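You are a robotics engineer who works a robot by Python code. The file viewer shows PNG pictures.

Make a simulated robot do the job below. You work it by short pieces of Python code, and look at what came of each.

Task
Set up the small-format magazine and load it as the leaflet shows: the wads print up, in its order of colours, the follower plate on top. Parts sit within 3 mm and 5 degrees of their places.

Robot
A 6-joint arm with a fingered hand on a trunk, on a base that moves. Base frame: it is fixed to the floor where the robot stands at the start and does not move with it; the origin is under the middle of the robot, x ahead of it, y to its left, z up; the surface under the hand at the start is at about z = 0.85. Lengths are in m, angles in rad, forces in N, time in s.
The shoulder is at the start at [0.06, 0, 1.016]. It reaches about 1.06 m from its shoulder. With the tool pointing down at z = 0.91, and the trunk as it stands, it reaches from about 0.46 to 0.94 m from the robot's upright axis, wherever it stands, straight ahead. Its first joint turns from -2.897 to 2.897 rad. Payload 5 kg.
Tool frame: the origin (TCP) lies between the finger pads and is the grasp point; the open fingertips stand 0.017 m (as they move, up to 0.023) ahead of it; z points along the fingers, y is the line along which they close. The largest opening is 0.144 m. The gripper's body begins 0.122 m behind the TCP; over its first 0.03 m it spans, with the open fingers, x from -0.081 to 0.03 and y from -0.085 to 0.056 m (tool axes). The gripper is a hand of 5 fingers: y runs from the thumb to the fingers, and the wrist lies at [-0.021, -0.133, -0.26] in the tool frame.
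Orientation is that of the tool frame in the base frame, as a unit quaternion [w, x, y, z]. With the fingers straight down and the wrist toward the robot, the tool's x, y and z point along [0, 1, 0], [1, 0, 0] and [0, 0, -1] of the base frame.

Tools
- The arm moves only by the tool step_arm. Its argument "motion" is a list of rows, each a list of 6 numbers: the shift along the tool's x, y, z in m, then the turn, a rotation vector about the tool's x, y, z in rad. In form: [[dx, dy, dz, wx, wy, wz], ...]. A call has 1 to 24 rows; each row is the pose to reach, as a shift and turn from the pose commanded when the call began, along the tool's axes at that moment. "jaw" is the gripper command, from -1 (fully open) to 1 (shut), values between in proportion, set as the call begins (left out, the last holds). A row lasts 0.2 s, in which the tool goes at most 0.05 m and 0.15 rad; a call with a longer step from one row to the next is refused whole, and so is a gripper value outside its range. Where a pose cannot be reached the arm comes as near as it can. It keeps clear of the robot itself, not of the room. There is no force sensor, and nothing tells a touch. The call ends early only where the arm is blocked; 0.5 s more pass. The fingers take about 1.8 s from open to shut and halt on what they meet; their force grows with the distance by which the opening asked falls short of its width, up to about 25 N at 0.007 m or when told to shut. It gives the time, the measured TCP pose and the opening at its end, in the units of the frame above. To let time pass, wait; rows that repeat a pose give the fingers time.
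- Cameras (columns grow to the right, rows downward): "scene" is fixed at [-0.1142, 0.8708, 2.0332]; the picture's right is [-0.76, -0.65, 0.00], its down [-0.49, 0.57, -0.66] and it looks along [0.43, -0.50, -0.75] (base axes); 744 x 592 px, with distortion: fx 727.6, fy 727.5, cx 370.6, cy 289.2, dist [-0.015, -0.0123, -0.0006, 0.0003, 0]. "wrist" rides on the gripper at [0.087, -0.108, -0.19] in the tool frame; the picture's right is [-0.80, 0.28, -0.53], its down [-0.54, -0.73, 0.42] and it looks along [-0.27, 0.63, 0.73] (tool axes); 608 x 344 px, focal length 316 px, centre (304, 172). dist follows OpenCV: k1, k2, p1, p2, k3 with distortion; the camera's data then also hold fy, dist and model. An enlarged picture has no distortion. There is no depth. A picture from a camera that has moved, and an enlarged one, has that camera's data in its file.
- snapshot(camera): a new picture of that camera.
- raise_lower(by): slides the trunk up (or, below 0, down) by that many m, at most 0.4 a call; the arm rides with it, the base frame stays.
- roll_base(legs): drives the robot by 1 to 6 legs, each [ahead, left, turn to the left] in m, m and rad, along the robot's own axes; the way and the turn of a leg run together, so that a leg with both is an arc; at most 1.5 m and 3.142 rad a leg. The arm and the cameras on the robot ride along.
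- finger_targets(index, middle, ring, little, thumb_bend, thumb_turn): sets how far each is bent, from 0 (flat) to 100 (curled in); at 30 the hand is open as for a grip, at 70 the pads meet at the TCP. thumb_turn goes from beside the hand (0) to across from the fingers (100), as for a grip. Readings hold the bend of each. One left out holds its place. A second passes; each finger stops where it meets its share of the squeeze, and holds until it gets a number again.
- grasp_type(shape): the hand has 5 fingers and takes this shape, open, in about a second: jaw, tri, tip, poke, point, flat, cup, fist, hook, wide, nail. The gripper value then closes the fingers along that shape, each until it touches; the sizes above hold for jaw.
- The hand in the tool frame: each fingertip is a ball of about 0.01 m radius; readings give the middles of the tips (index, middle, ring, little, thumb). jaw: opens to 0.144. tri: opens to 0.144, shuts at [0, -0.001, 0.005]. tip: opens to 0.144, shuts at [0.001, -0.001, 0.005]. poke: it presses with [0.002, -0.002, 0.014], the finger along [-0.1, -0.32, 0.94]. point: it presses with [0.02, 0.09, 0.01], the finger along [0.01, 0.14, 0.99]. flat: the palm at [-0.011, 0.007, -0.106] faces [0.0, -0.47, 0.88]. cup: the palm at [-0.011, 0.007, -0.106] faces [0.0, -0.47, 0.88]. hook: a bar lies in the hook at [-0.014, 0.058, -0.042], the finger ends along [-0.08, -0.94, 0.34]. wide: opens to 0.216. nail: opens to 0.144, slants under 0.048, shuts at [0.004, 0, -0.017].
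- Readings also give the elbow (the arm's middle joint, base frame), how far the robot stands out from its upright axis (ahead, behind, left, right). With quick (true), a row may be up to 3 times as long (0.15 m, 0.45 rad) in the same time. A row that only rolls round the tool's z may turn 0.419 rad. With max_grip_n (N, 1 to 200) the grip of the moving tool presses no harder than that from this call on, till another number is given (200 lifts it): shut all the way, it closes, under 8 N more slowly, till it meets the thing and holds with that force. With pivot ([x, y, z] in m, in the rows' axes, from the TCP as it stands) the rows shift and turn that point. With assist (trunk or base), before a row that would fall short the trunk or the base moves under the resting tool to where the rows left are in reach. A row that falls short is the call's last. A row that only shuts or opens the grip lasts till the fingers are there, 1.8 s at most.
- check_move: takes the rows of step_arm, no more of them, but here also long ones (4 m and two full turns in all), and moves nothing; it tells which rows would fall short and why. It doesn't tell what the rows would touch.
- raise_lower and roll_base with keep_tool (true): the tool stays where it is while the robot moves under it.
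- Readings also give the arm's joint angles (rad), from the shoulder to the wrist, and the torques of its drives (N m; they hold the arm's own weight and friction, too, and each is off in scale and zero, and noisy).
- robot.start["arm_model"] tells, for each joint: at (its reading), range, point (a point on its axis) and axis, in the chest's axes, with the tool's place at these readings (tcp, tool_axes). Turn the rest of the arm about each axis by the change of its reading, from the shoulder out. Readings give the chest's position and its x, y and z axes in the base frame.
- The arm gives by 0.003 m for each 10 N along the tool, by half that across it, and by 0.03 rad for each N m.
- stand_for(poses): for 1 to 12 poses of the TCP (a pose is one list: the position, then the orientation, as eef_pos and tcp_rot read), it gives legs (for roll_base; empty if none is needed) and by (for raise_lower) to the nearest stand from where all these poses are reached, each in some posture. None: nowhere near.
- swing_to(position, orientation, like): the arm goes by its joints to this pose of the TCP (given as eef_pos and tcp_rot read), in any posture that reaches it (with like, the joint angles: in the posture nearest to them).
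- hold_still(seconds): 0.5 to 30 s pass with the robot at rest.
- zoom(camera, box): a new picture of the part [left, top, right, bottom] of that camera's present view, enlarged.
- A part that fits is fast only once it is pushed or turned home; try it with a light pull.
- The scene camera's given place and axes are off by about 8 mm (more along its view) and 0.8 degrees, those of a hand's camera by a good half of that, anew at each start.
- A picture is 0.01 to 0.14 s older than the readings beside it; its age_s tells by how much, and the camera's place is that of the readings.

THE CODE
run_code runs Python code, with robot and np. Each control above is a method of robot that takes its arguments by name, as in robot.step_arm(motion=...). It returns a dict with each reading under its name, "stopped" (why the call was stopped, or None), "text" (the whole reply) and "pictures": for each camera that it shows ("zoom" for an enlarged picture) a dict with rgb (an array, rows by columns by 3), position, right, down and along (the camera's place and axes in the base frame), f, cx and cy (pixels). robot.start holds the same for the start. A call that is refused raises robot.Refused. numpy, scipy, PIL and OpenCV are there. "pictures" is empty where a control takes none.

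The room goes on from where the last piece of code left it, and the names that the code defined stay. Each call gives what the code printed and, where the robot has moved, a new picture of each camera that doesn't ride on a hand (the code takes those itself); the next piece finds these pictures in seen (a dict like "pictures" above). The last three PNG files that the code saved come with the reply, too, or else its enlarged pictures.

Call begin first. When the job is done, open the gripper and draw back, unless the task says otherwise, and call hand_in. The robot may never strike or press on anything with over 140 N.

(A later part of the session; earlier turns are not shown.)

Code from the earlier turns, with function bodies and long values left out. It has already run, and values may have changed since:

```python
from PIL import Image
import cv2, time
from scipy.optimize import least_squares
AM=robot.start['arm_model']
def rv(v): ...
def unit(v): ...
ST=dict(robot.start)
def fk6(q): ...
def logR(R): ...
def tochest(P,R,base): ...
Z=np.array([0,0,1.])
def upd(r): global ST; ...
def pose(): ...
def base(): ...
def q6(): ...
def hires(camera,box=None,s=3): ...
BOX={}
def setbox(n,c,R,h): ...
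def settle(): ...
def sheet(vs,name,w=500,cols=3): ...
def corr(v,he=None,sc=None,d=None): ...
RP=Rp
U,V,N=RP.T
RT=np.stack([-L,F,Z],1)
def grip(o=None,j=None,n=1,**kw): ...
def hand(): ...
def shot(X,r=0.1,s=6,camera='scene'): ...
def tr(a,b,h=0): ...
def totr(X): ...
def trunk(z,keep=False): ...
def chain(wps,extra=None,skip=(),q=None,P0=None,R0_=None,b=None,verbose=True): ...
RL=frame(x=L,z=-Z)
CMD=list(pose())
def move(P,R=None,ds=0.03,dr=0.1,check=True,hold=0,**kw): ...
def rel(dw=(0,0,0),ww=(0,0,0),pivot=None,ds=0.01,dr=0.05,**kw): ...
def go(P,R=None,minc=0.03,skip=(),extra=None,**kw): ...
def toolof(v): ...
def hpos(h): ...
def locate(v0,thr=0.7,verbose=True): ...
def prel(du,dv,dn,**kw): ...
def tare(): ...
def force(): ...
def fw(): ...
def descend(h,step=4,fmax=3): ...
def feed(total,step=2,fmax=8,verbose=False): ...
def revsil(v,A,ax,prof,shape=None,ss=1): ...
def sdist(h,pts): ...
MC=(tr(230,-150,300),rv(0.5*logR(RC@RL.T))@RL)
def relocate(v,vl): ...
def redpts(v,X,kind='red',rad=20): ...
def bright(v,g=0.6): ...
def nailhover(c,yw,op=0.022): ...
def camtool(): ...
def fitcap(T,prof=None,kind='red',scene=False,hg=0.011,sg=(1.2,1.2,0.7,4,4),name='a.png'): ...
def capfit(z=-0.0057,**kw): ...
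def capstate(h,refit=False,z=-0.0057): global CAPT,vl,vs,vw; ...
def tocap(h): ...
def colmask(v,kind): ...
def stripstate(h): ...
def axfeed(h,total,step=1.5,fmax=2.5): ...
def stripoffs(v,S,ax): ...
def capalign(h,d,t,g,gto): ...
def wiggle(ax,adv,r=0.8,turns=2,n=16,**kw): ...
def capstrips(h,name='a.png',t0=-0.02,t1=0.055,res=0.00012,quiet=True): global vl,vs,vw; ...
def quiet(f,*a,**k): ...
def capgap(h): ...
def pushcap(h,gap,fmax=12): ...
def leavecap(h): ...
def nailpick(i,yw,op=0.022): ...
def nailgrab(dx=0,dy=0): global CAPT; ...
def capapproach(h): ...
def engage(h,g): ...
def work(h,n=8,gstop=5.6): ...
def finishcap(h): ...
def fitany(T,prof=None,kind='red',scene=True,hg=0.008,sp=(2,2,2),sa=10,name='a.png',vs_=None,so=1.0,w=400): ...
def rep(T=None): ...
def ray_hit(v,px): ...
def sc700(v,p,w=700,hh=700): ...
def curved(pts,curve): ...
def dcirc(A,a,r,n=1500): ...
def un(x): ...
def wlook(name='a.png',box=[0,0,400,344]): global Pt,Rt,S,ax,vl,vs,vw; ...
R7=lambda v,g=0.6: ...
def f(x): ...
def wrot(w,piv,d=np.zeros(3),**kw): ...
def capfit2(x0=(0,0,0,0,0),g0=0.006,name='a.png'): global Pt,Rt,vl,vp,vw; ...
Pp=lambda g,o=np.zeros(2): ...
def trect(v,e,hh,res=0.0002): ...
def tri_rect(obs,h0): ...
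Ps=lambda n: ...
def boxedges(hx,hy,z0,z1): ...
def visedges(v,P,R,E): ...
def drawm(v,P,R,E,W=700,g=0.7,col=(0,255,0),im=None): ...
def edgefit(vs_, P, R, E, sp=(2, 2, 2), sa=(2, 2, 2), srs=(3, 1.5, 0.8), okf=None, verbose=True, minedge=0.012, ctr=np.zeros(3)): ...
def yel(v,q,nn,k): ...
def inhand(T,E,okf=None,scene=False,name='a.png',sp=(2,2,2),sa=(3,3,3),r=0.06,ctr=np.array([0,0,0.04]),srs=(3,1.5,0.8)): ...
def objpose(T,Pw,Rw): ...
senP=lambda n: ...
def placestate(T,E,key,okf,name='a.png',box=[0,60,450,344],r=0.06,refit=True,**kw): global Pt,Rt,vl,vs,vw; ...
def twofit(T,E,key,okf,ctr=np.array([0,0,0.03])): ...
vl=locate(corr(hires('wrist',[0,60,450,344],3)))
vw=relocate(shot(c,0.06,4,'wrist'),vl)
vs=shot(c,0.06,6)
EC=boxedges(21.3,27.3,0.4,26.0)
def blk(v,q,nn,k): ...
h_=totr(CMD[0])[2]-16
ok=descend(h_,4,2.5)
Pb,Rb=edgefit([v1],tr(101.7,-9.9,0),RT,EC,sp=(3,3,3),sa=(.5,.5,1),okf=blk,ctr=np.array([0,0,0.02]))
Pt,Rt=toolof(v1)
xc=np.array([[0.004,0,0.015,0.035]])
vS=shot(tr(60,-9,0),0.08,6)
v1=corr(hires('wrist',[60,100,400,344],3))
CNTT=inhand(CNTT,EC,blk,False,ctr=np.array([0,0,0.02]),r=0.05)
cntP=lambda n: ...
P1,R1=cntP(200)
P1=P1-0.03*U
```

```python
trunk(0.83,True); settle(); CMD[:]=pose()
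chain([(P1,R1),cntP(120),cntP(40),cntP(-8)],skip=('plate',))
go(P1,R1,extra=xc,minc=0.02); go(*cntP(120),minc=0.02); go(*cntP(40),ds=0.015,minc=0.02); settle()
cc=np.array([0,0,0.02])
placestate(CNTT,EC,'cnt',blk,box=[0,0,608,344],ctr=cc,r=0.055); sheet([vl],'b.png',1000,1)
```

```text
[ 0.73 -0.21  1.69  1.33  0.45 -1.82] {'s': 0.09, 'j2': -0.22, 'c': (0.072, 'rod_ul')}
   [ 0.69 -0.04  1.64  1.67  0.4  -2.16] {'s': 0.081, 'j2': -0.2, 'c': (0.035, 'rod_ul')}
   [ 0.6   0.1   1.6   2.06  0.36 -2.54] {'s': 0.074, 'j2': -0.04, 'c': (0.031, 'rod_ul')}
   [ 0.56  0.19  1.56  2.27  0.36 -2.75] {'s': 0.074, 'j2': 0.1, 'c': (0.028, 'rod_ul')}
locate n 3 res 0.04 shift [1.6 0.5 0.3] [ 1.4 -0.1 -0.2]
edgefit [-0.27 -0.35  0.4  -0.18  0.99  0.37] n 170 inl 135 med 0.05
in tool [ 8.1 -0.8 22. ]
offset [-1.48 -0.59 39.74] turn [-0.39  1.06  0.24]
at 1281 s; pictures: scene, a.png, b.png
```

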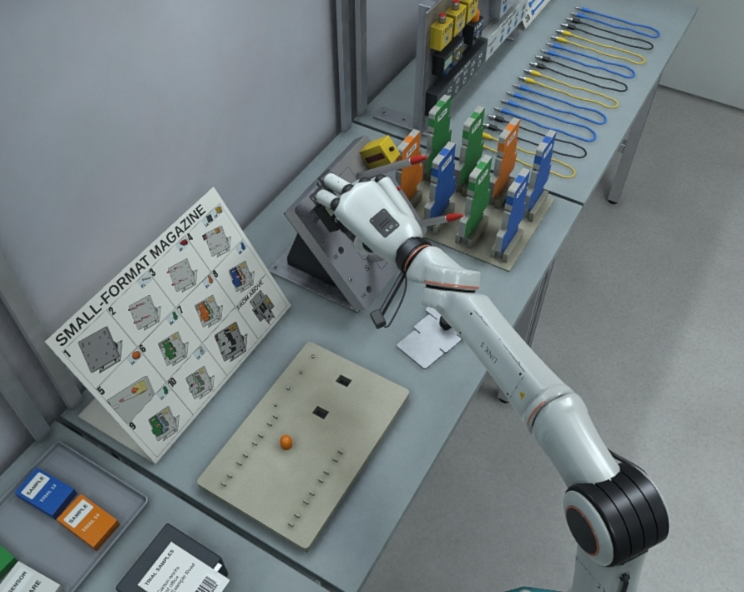

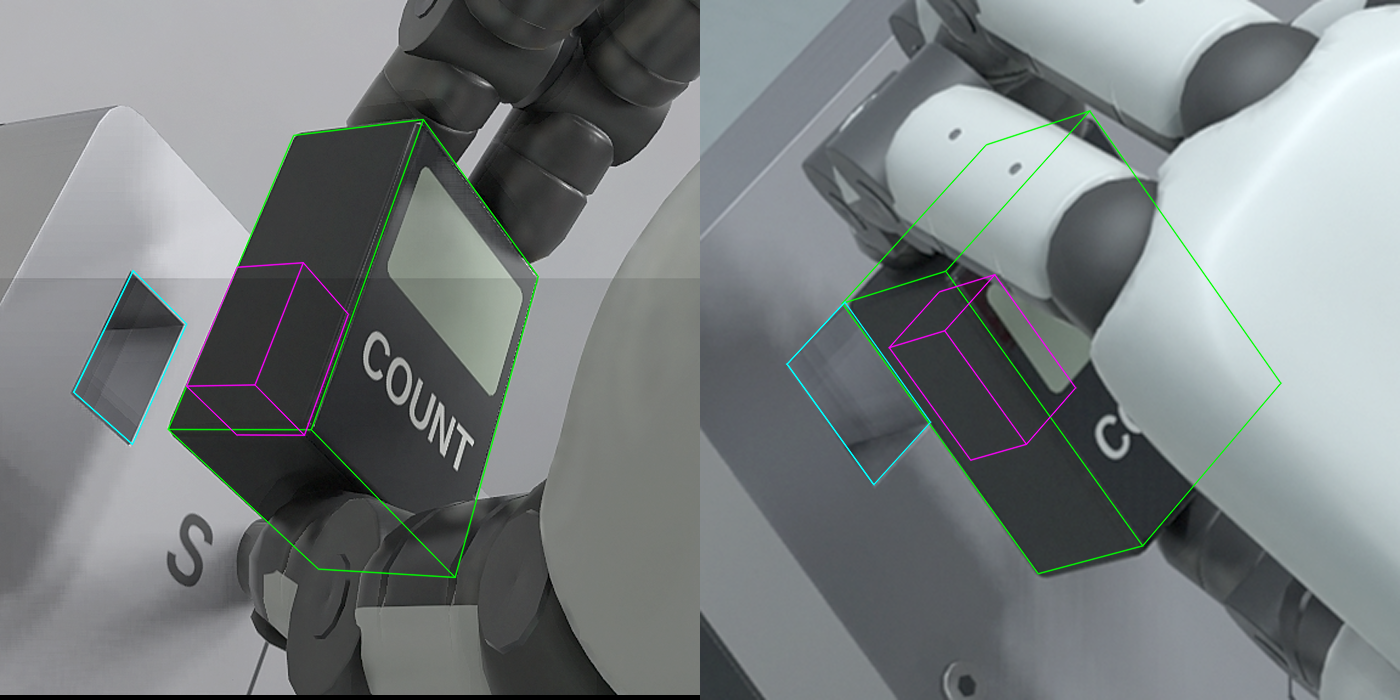

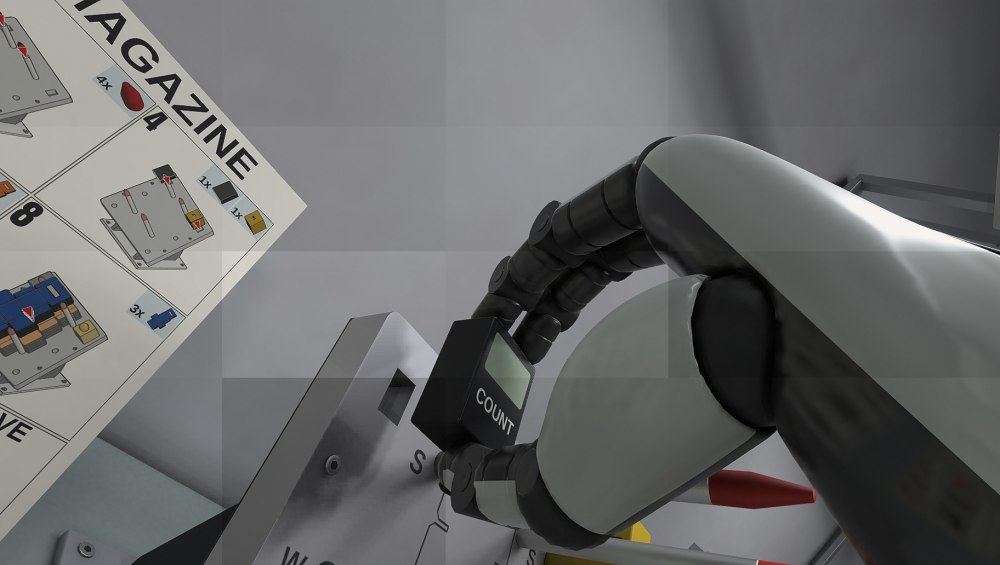

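```python
d,w,pe=twofit(CNTT,EC,'cnt',blk,ctr=np.array([0,0,0.013]))
wrot(-RP@w,pe+CMD[0]-Pt,d=RP@(np.array([0,0,3.])-d)/1000,ds=0.008); settle()
placestate(CNTT,EC,'cnt',blk,box=[0,100,450,344],ctr=cc,r=0.055); d,w,pe=twofit(CNTT,EC,'cnt',blk,ctr=np.array([0,0,0.013]))
```

```text
edgefit [-0.42 -0.39  0.4   0.    0.22  0.01] n 279 inl 198 med 0.09
peg end [-2.25 -1.08 26.16] turn [-0.39  1.28  0.26]
locate: few 1 [-0.0005 -0.0004 -0.0012]
edgefit [-0.16 -0.04 -0.29  0.44  0.12 -0.45] n 168 inl 138 med 0.05
in tool [ 8.4 -0.7 22.1]
offset [-0.74  0.26 16.17] turn [ 0.4   0.02 -0.16]
edgefit [ 0.23  0.1  -0.16  0.04 -0.05  0.08] n 277 inl 187 med 0.12
peg end [-0.5   0.47  2.02] turn [ 0.44 -0.03 -0.08]
at 1282 s; pictures: scene, a.png
```

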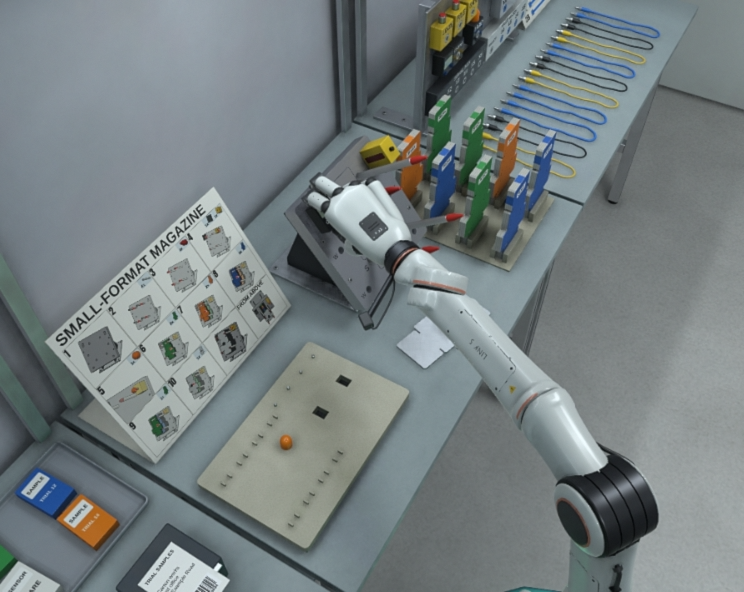

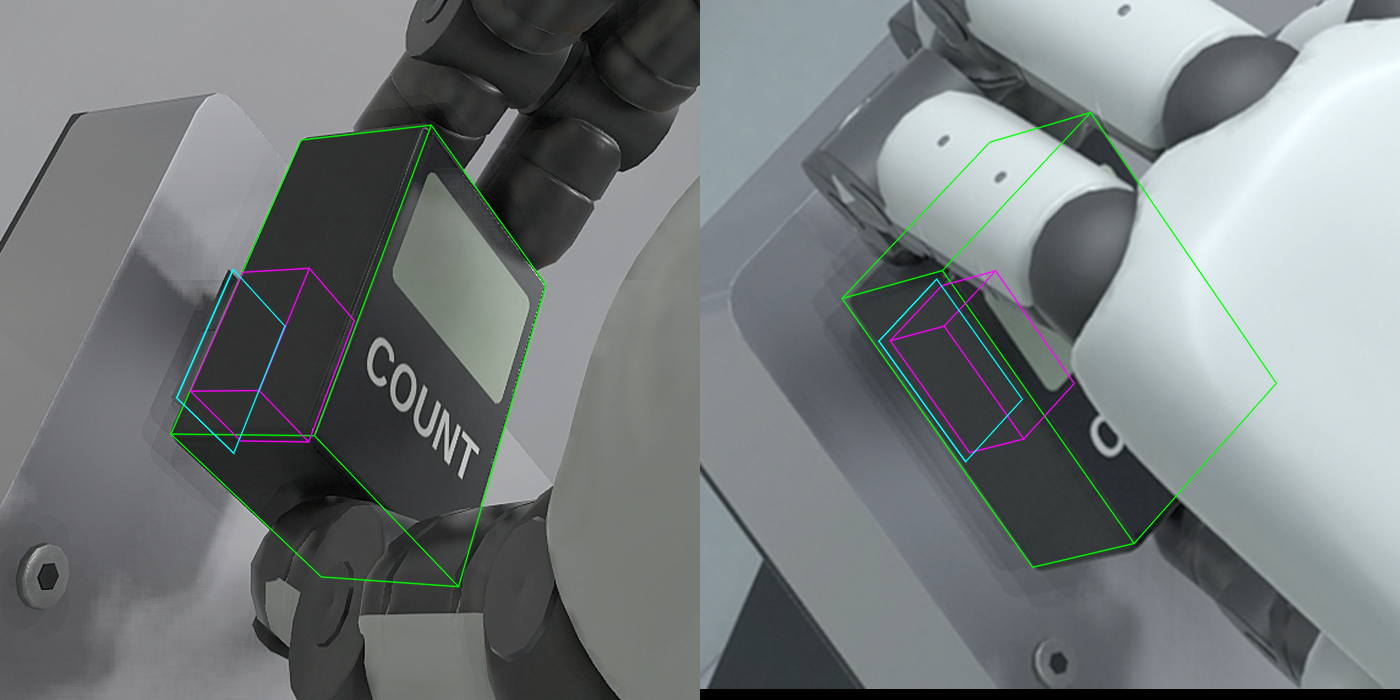

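```python
prel(0.1,-0.4,0); settle(); tare(); feed(9,1.25,5)
def cntstate():
    global vw,vs
    c=hpos('cnt')+0.015*N; vs=shot(c,0.055,6); vw=shot(c,0.055,4,'wrist'); Pt,Rt=toolof(vw)
    Pb,Rb=edgefit([vw],Pt+Rt@CNTT[0],Rt@CNTT[1],EC,okf=blk,ctr=cc); CNTT[:]=[Rt.T@(Pb-Pt),Rt.T@Rb]
    Pb,Rb=edgefit([vw,vs],Pb,Rb,EC,okf=blk,ctr=cc,sp=(1.5,1.5,1.5),sa=(.7,.7,.7),srs=(2,0.8))
    print('offset',np.round(RP.T@(Pb-hpos('cnt'))*1000,2),'turn',np.round(np.degrees(RP.T@logR(Rb@RP.T)),2))
    sheet([dict(rgb=drawm(v,hpos('cnt'),RP,EC,im=drawm(v,Pb,Rb,EC),col=(0,255,255))) for v in (vw,vs)],'a.png',700,2)
cntstate()
```

```text
[(6.25, [-0.9, -1.0, 1.8]), (7.5, [-0.8, -2.9, 1.2]), (8.75, [-1.4, -2.1, 1.0]), (9.0, [-0.6, -1.3, 0.2])]
edgefit [ 0.21 -0.1  -0.02  0.18 -1.53  0.11] n 173 inl 136 med 0.08
edgefit [-0.14 -0.21  0.24 -0.04 -0.15 -0.11] n 281 inl 202 med 0.12
offset [-1.01 -0.57  9.26] turn [ 0.52 -1.6  -0.09]
at 1291 s; pictures: scene, a.png
```

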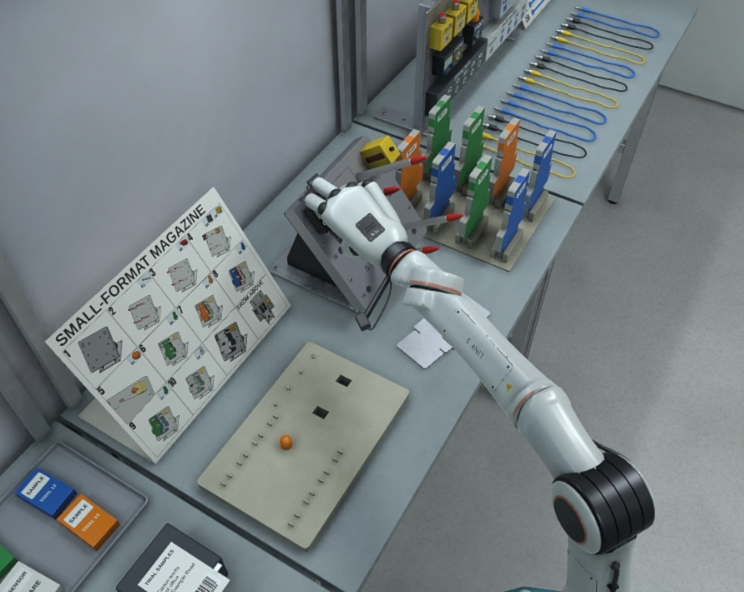

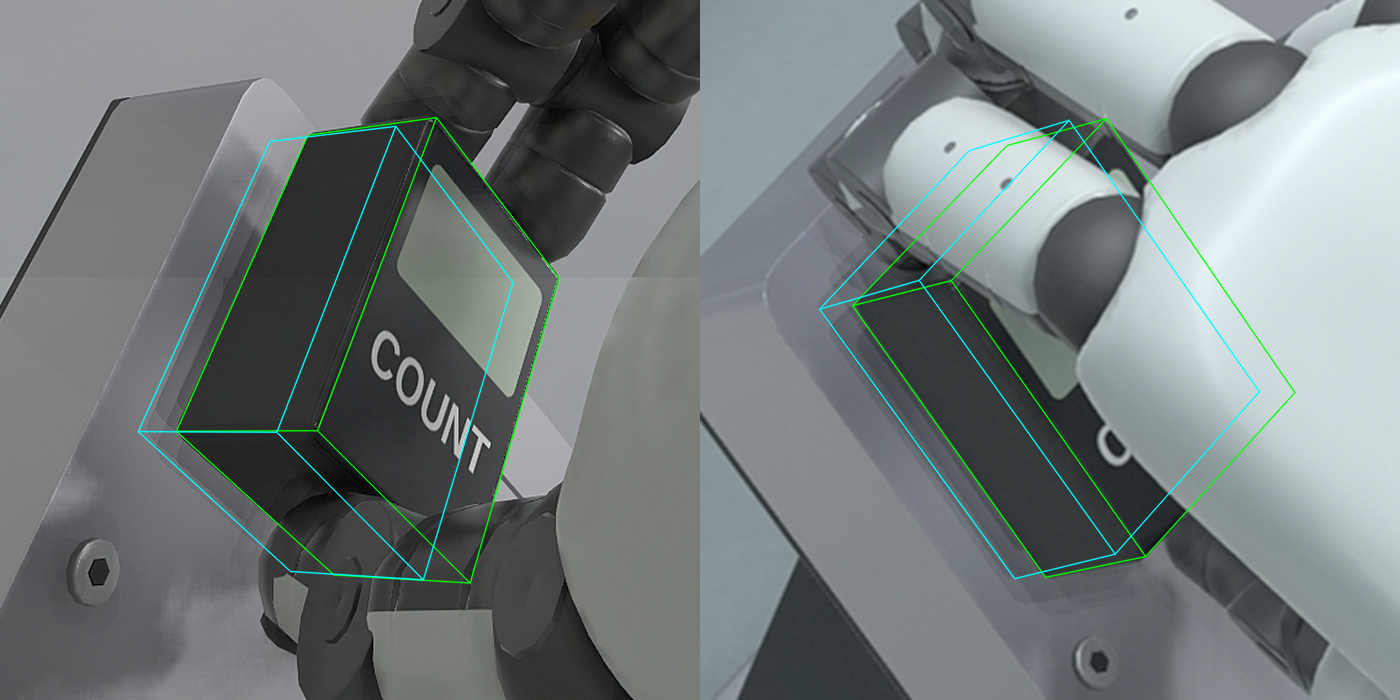

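```python
grip(j=1,max_grip_n=20); prel(0.6,0.3,0); settle(); print(force()); feed(15,1.5,12); cntstate(); hand()
```

```text
[-1.4357 -2.8836  2.0716]
[(10.5, [-1.2, -1.7, 0.6]), (12.0, [-1.5, -0.4, -2.4]), (13.5, [-4.0, -2.1, -4.7]), (15.0, [-4.7, -2.2, -4.5])]
edgefit [ 0.86 -0.15  0.62 -0.8   2.35  0.68] n 160 inl 127 med 0.07
edgefit [-0.8  -0.61  0.72 -0.13  0.3  -0.14] n 256 inl 156 med 0.19
offset [ 0.3   0.25 -0.65] turn [-0.12  1.19  0.45]
tri 0.0478 [57.0, 57.0, 100.0, 100.0, 55.0, 100.0] [[0.0123, 0.0328, 0.0056], [-0.0118, 0.0333, 0.0063], [-0.036, -0.0065, -0.0928], [-0.052, -0.009, -0.1005], [-0.0006, -0.0383, 0.0045]]
at 1303 s; pictures: scene, a.png
```

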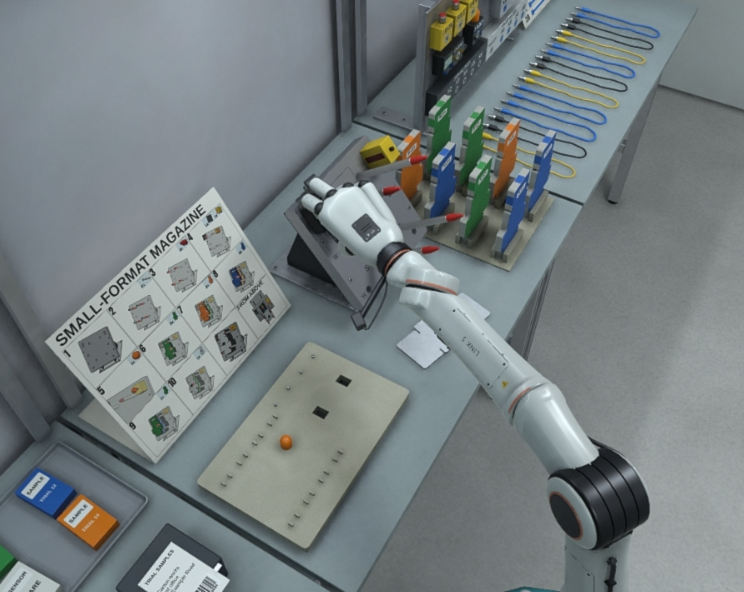

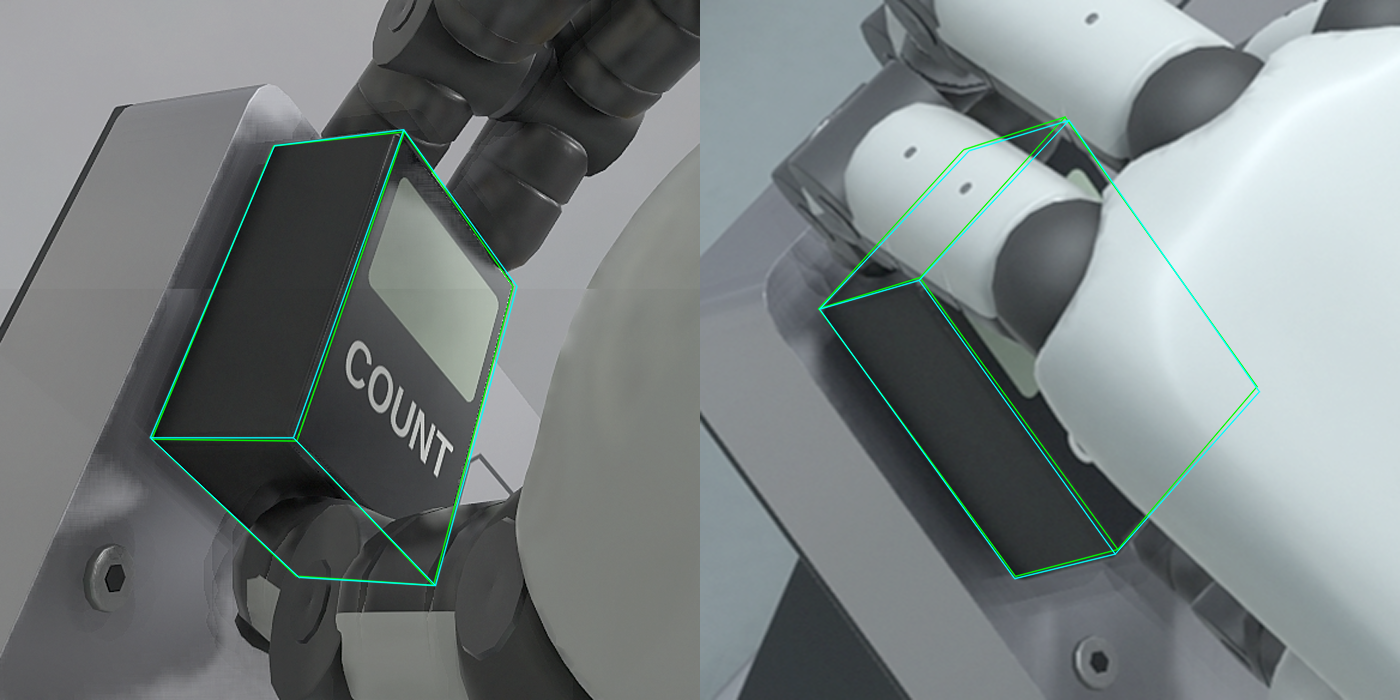

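```python
feed(4,1.0,10); quiet(cntstate); log=[]
for k in range(12):
    prel(0,0,1.0); settle(); f_=force(); log.append(round(float(f_[2]),1))
    if f_[2]>4.0: break
print(log); cntstate()
```

```text
[(1.0, [-3.5, -0.4, -7.8]), (2.0, [-4.4, 0.3, -8.9]), (3.0, [-4.2, 0.4, -10.1])] force stop
[-9.7, -8.5, -5.6, -5.1, -3.7, -2.7, 0.8, -0.0, 2.3, 3.7, 5.6]
edgefit [-0.79  0.23 -0.48  0.23 -0.06 -0.39] n 159 inl 126 med 0.08
edgefit [-0.48 -0.36  0.42 -0.13  0.16 -0.16] n 261 inl 160 med 0.17
offset [ 0.19 -0.27 -0.21] turn [-0.29  1.09  0.27]
at 1316 s; pictures: scene, a.png
```

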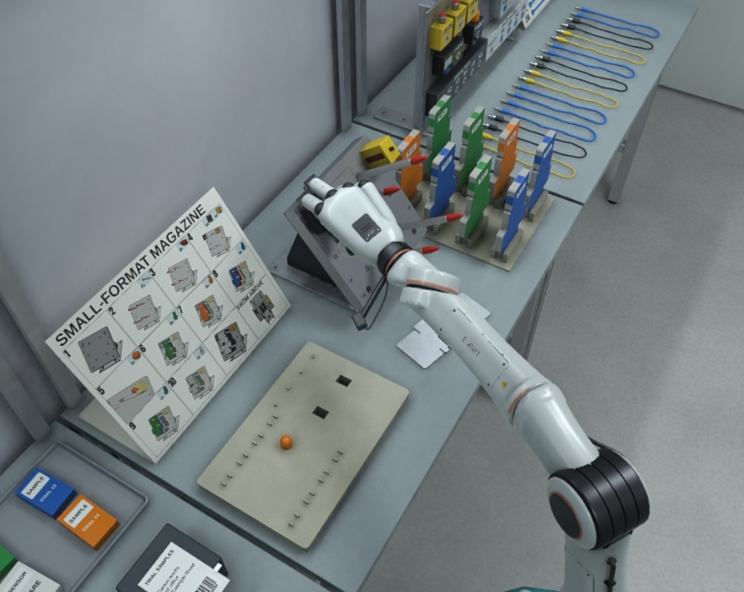

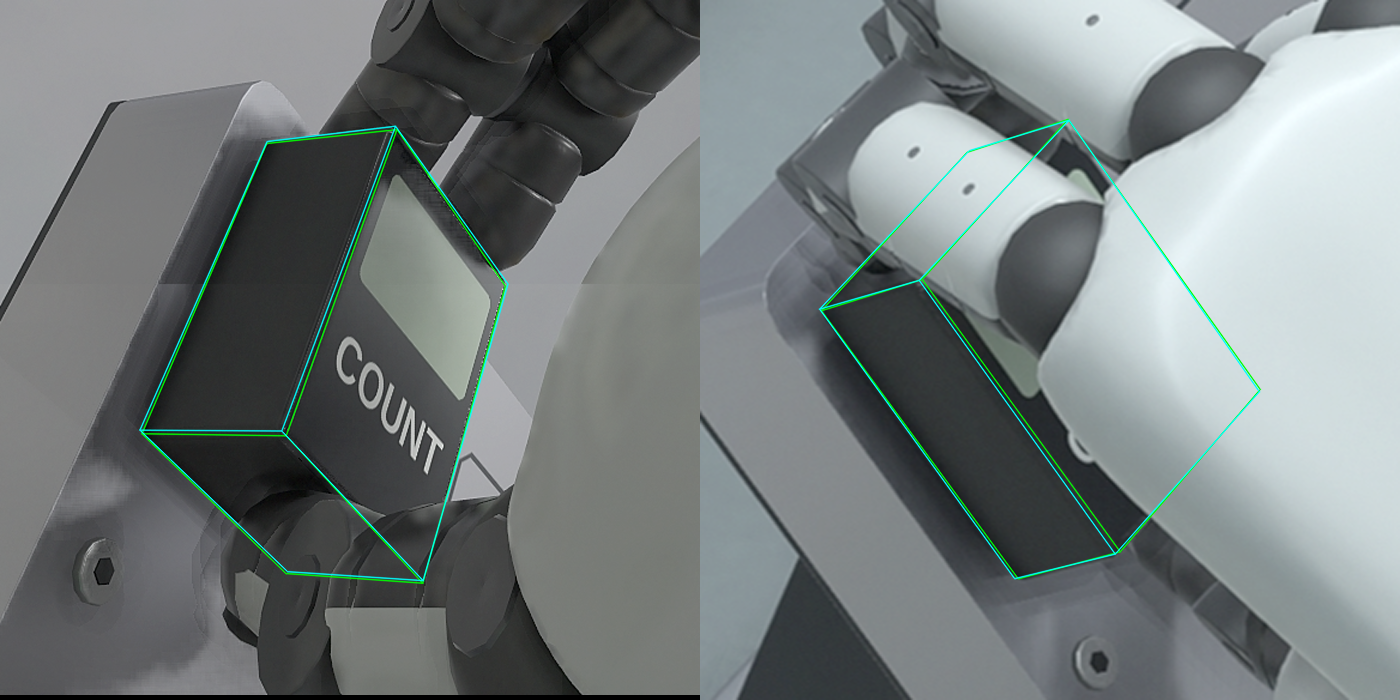

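```python
feed(9,1.5,7); prel(0,0,5); settle(); grip(0.060); grip(0.072,max_grip_n=25); settle()
prel(0,0,30); go(*cntP(120),minc=0.015); settle()
c=hpos('cnt')+0.015*N; vl=locate(corr(hires('wrist',[0,100,450,344],3))); vw=relocate(shot(c,0.055,5.9,'wrist'),vl)
go(P1,R1,minc=0.02); go(*MC); vs=shot(c,0.055,6)
Pb,Rb=edgefit([vw,vs],hpos('cnt'),RP,EC,okf=blk,ctr=cc); print(RP.T@(Pb-hpos('cnt'))*1000)
sheet([dict(rgb=drawm(v,Pb,Rb,EC)) for v in (vw,vs)],'b.png',600,2)
setbox('counter',hpos('cnt')+0.013*N,RP,[0.022,0.028,0.0135])
trunk(1.0,True); settle(); CMD[:]=pose(); go(tr(80,0,200),RL); upd(robot.grasp_type(shape='nail')); grip(0.036); go(tr(-55,0,90),RL); settle()
c=tr(-63,6.5,12); v1=shot(c,0.03,5.9,'wrist'); v2=shot(c,0.03,6); sheet([v1,v2],'a.png',600,2)
```

```text
[(4.5, [-5.0, -1.4, -2.3]), (6.0, [-4.1, -1.9, -3.6]), (7.5, [-3.3, -1.8, -5.1]), (9.0, [-4.0, -0.7, -8.8])] force stop
locate n 6 res 0.03 shift [ 0.  -0.4 -0.1] [ 1.7  0.1 -0.3]
edgefit [ 0.31 -0.25 -0.67 -0.3   0.81  0.33] n 356 inl 295 med 0.04
[ 0.0281 -0.3613 -0.6702]
at 1344 s; pictures: scene, b.png, a.png
```

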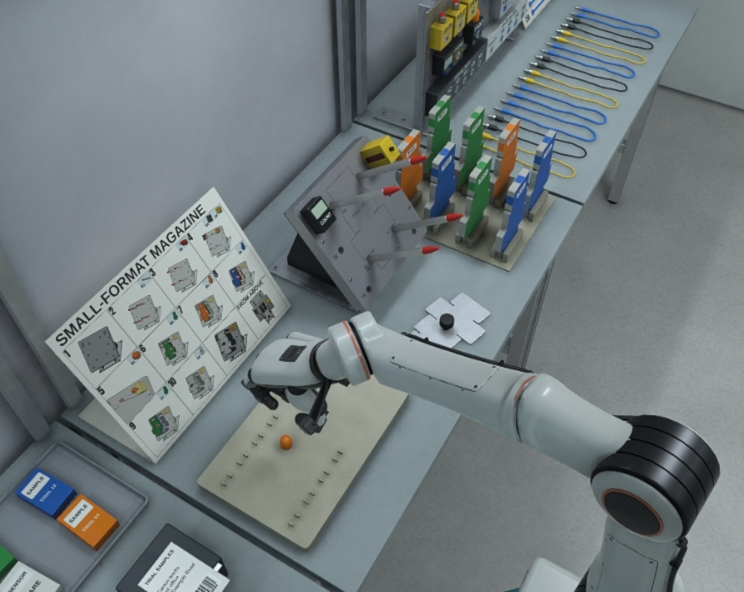

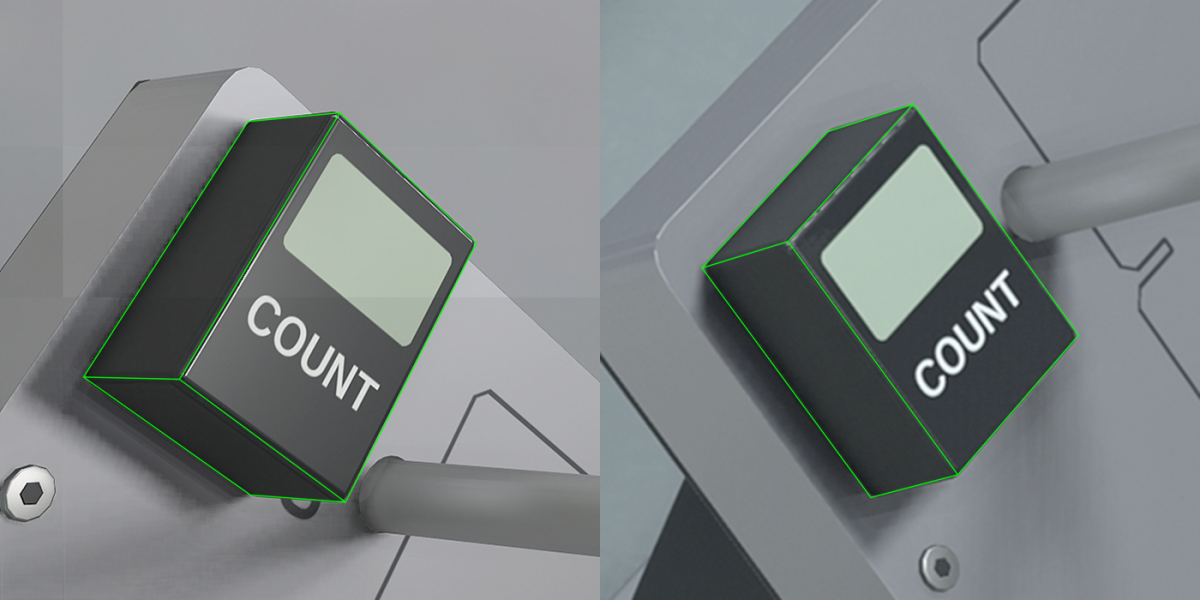

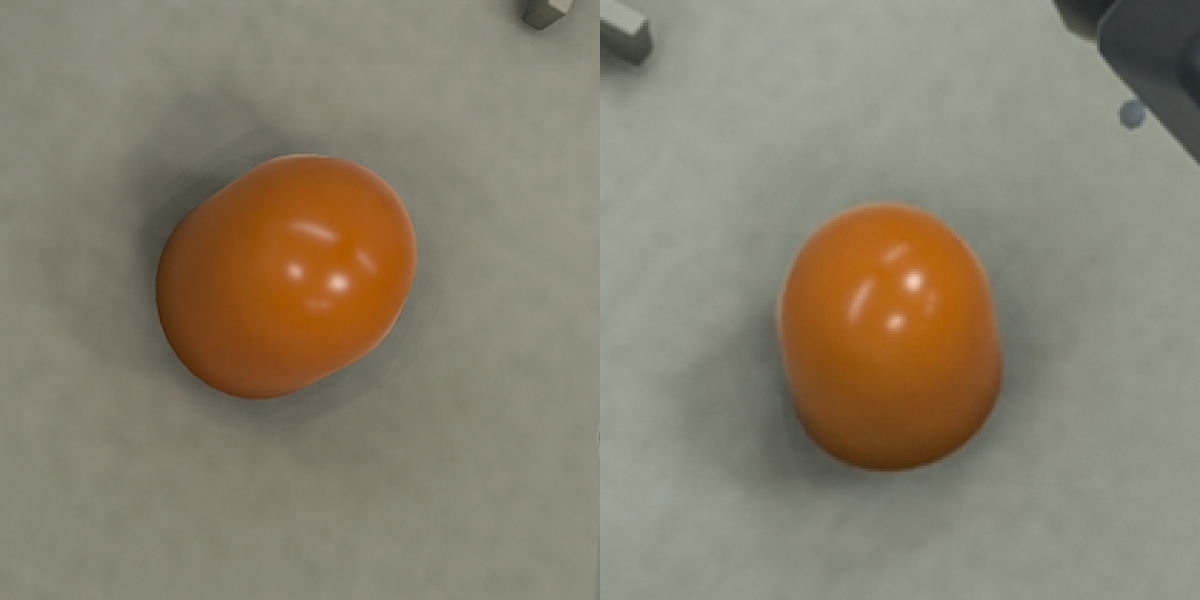

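```python
def oprof(r,h1,H): 
    t=np.linspace(0,np.pi/2*0.98,9); return [(0,r)]+[(h1+(H-h1)*np.sin(a),r*np.cos(a)) for a in t]
c=tr(-63,6.5,12); D=[redpts(v,c,'orange',12) for v in (v1,v2)]
def f(x):
    r=[]
    for i,(v,(pts,k)) in enumerate(zip((v1,v2),D)):
        A=tr(x[0],x[1],0)+(1-i)*(x[5]*v['right']+x[6]*v['down'])/1000
        r.append((sdist(revsil(v,A,Z,oprof(*x[2:5])),pts)-0.5)/k/0.15)
    return np.r_[np.concatenate(r),x[5:7]/1]
s=least_squares(f,[-63,6.5,10.7,13,24,0,0],jac=lambda x:np.array([(f(x+d)-f(x-d))/0.06 for d in np.eye(7)*0.03]).T,loss='soft_l1'); print(np.round(s.x,2),np.std(s.fun))
OP=oprof(*s.x[2:5]); OC=s.x[:2].copy(); ims=[]
for i,v in enumerate((v1,v2)):
    im=v['rgb'].copy(); A=tr(*OC,0)+(1-i)*(s.x[5]*v['right']+s.x[6]*v['down'])/1000
    cv2.polylines(im,[np.round(revsil(v,A,Z,OP)*16).astype(np.int32)],True,(0,255,0),1,cv2.LINE_AA,4); ims.append(dict(rgb=im))
sheet(ims,'a.png',500,2)
```

```text
[-65.     7.34  10.75  11.81  26.07   1.56   0.6 ] 0.6264184330621612
at 1344 s; pictures: a.png
```

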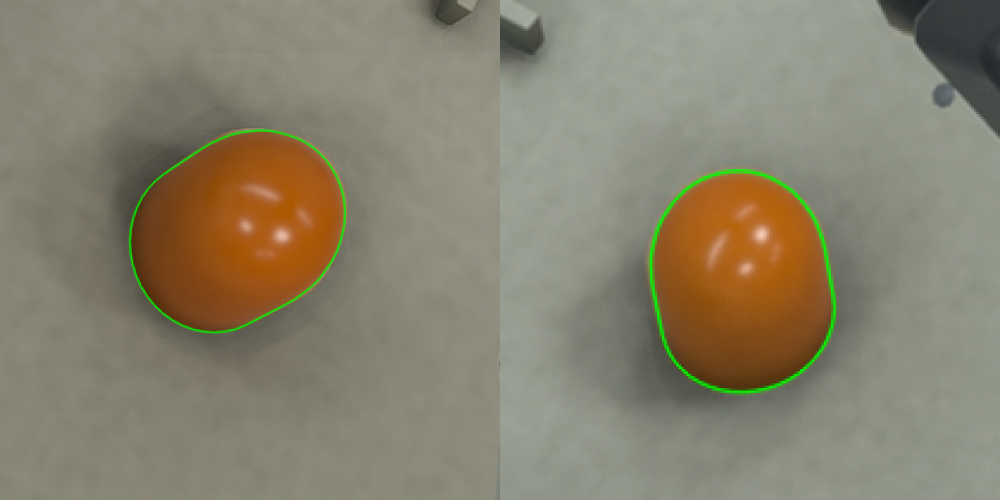

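```python
upd(robot.grasp_type(shape='tri')); grip(0.018); T_=[]
for k in range(4):
    rel([0,0,0.0002*(-1)**k]); settle(); T_.append(np.array(ST['fingertips']))
T18=np.mean(T_,0); print(np.round(T18*1000,1),ST['opening'])
grip(0.034); T_=[]
for k in range(4):
    rel([0,0,0.0002*(-1)**k]); settle(); T_.append(np.array(ST['fingertips']))
T34=np.mean(T_,0); print(np.round(T34*1000,1),ST['opening'])
Image.fromarray(np.zeros((8,8,3),np.uint8)).save('a.png')
```

```text
[[ 11.9  18.5   5.6]
 [-11.8  19.3   5.9]
 [-34.4  -9.7 -77.1]
 [-52.2 -10.8 -87.7]
 [ -0.7 -20.9   4. ]] 0.0183
[[ 11.7  27.3   6.7]
 [-12.7  26.9   5.6]
 [-34.4  -9.7 -77.1]
 [-52.2 -10.8 -87.7]
 [ -0.1 -27.6   3.9]] 0.0326
at 1355 s; pictures: scene, a.png
```

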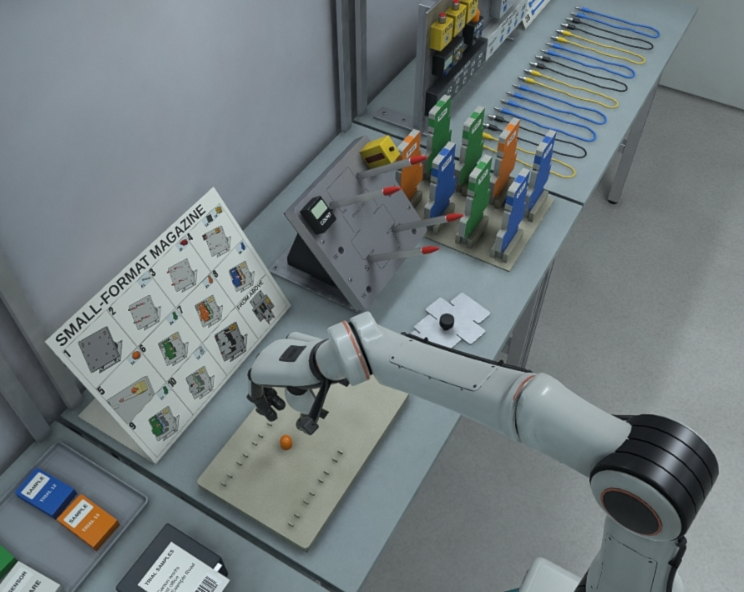

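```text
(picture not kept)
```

```python
Lo=rv([np.radians(-2.6),0,0]); Rg=RL@Lo; pc=np.array([0,0.0007,0.005])
Pg=lambda hh:tr(OC[0],OC[1],hh)-Rg@pc
move(Pg(45),Rg,ds=0.015); settle()
def ofit(T,scene=True,name='a.png',**kw): return fitany(T,prof=OP,kind='orange',scene=scene,hg=0.011,name=name,w=600,**kw)
P,R=pose(); T0=[R.T@(tr(*OC,0)-P),R.T@Z]
T1=ofit(T0,sa=0.3,sp=(2,2,2)); e=R@(T1[0])-(tr(*OC,0)-CMD[0]); print(RT.T@e*1000)
```

```text
fit [-1.67  2.02 -1.56  0.06 -0.2   0.39  0.66] 19 -> [ 0.3 -1.4 49.2] [-0.002  0.043 -0.999]
[-0.1105 -0.0716  0.7212]
at 1357 s; pictures: scene, a.png
```

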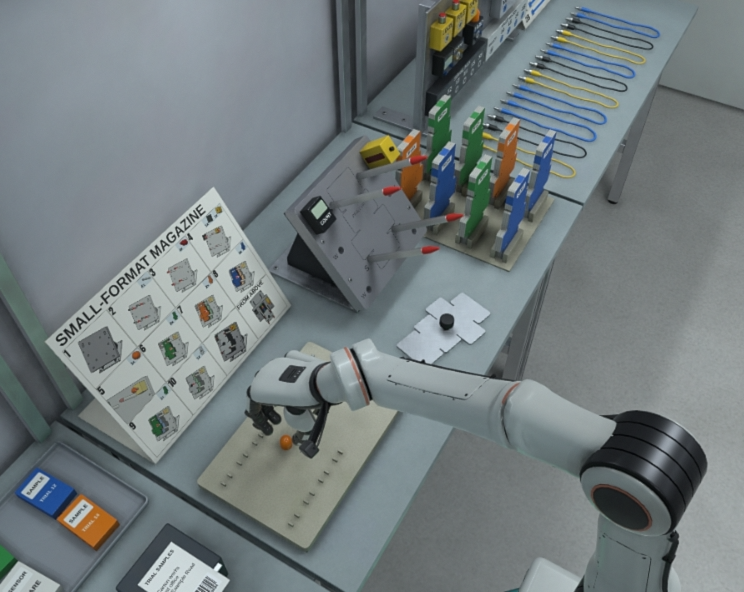

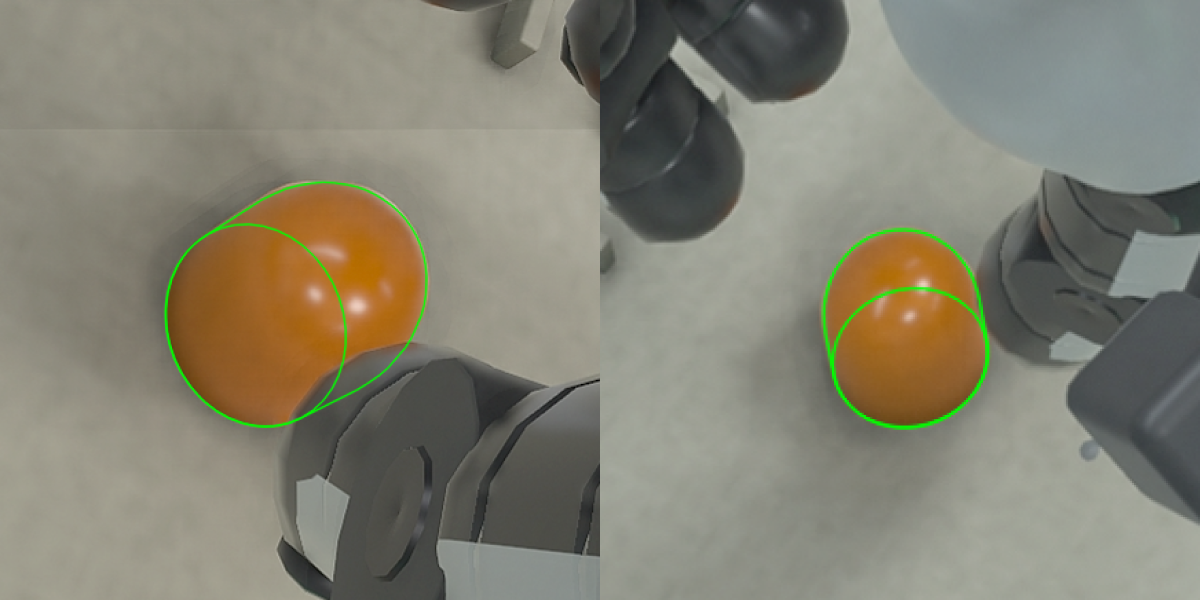

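```python
move(Pg(17),Rg,ds=0.007); settle(); tare(); hT=totr(CMD[0])[2]
ok=descend(hT-7.5,1.25,1.5)
if not ok: rel([0,0,0.001]); settle()
print(totr(CMD[0]))
grip(j=1,max_grip_n=3.5); settle(); hand(); print(fw())
T0=[pc+Rg.T@(-0.011*Z),Rg.T@Z]; OT=ofit(T0,name='b.png',sa=1)
for k in range(4): rel([0,0,0.004]); settle(); print(np.round(fw(),1),ST['opening'])
OT=ofit(OT,sa=4)
```

```text
Traceback (most recent call last):
  File "code32", line 12, in move
    q,info=simlin(P,R,n=max(4,len(rows)))
           ~~~~~~^^^^^^^^^^^^^^^^^^^^^^^^
  File "code8", line 18, in simlin
    q2,e,s=ik6(p,r,q)
           ~~~^^^^^^^
  File "code6", line 19, in ik6
    p,r,J,ps=fk6(q); e=np.r_[P-p,0.3*logR(R@r.T)]
             ~~~^^^
  File "code6", line 12, in fk6
    P=R@T0+t; ps=np.array(ps); as_=np.array(as_)
      ~^~~
ValueError: matmul: Input operand 1 has a mismatch in its core dimension 0, with gufunc signature (n?,k),(k,m?)->(n?,m?) (size 2 is different from 3)
at 1357 s; pictures: none, as the robot has not moved
```

```python
import linecache
T0=np.array(AM['tcp'])
p_,r_=tochest(*pose(),base()); print(np.round((fk6(q6())[0]-p_)*1000,1))
move(Pg(17),Rg,ds=0.007); settle(); tare(); hT=totr(CMD[0])[2]
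ok=descend(hT-7.5,1.25,1.5)
if not ok: rel([0,0,0.001]); settle()
print(totr(CMD[0]))
grip(j=1,max_grip_n=3.5); settle(); hand(); print(fw())
OT=ofit([pc+Rg.T@(-0.011*Z),Rg.T@Z],name='b.png',sa=1)
for k in range(4): rel([0,0,0.004]); settle(); print(np.round(fw(),1),ST['opening'])
OT=ofit(OT,sa=4)
```

```text
[0.1 0.2 0.5]
cmd [-65.    6.4  17. ] d [1.1 1.5 2. ] F [-0.  -0.6 -3.9] op 0.0337
touch
[-64.9989   6.4123  17.9631]
tri 0.011 [67.0, 68.0, 98.0, 100.0, 66.0, 100.0] [[0.0134, 0.0145, 0.0066], [-0.0122, 0.0146, 0.005], [-0.0351, -0.0104, -0.0862], [-0.0518, -0.0104, -0.0935], [-0.0002, -0.0205, 0.0058]]
[ 0.0558  0.4503 -2.6874]
fit [ 0.28 -1.25  0.9  -0.39  2.66 -0.27 -0.28] 80 -> [ 0.3 -1.6 16.9] [-0.007  0.092 -0.996]
[-0.9  0.2 -0.6] 0.0111
[-0.1 -0.1 -0.3] 0.0111
[-0.5  0.1 -0.1] 0.0094
[-0.4  0.2  0. ] 0.0094
fit [ 1.23 -1.85 -3.44 -1.44 -0.01 -0.47  0.19] 69 -> [ 1.9 -3.4 13.4] [-0.032  0.092 -0.995]
at 1369 s; pictures: scene, b.png, a.png
```

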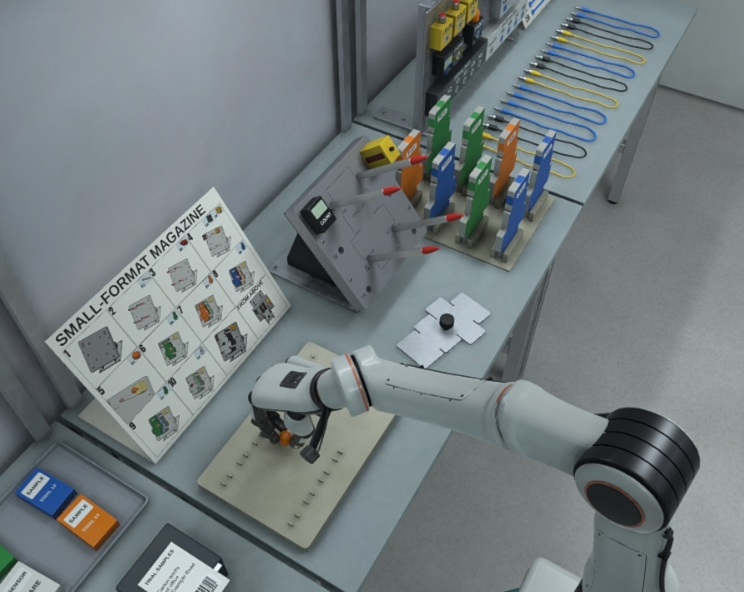

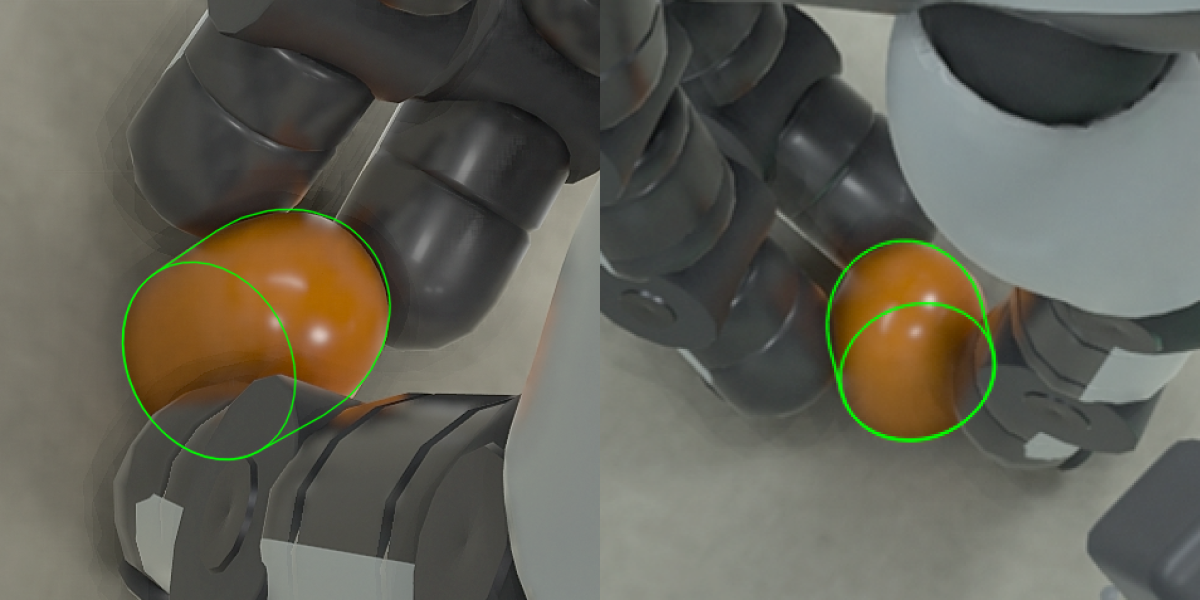

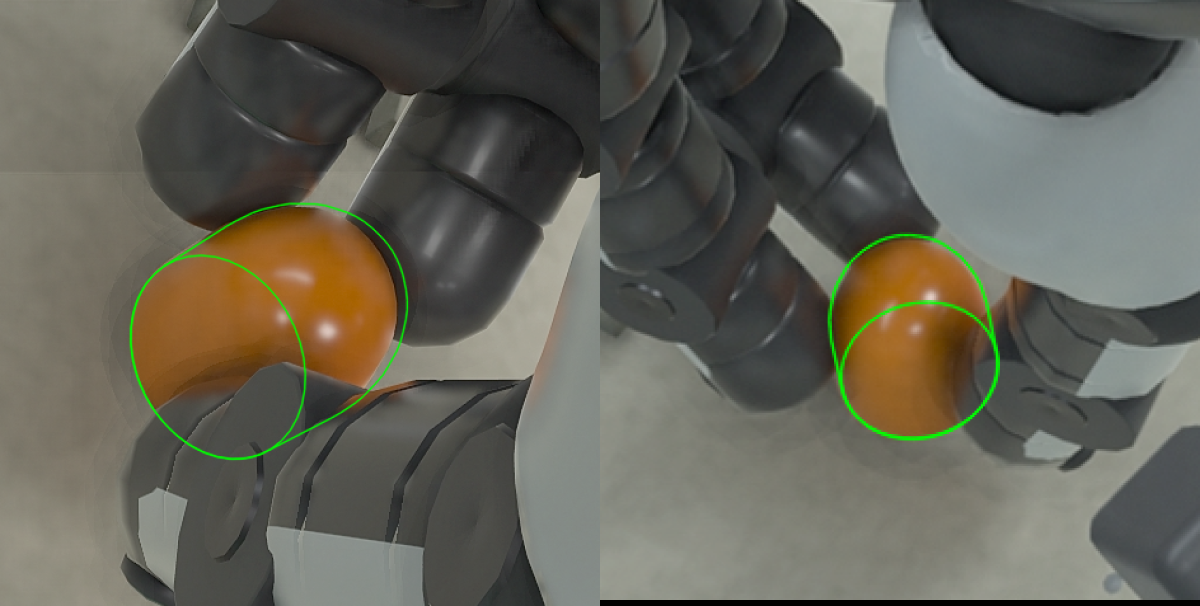

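```python
def wz(): return robot.zoom(camera='wrist',box=[240,190,340,290])['pictures']['zoom']
a1=wz(); upd(robot.hold_still(seconds=6)); a2=wz(); print(ST['opening']); hand()
def ocent(v):
    m=colmask(v,'orange')>0.5; ys,xs_=np.nonzero(m); return np.round([xs_.mean(),ys.mean(),m.sum(),xs_.min(),xs_.max(),ys.min()],1)
print(ocent(a1),ocent(a2)); sheet([a1,a2],'b.png',500,2)
OT=ofit([np.array([0.0003,-0.0016,0.0165]),unit([0,0.06,-1])],sa=3,sp=(1,1,0.7),so=2)
```

```text
0.0094
tri 0.0094 [67.0, 68.0, 99.0, 100.0, 67.0, 100.0] [[0.0134, 0.0145, 0.0066], [-0.0122, 0.0146, 0.005], [-0.0357, -0.008, -0.0873], [-0.0521, -0.0092, -0.0951], [0.0, -0.02, 0.005]]
[ 319.   161.1 8143.   257.   388.   115. ] [ 319.   161.1 8139.   257.   388.   115. ]
fit [ 0.29 -0.04 -0.33 -1.31  1.97 -0.1   0.3 ] 71 -> [ 0.8 -2.  16.1] [-0.023  0.094 -0.995]
at 1375 s; pictures: scene, b.png, a.png
```

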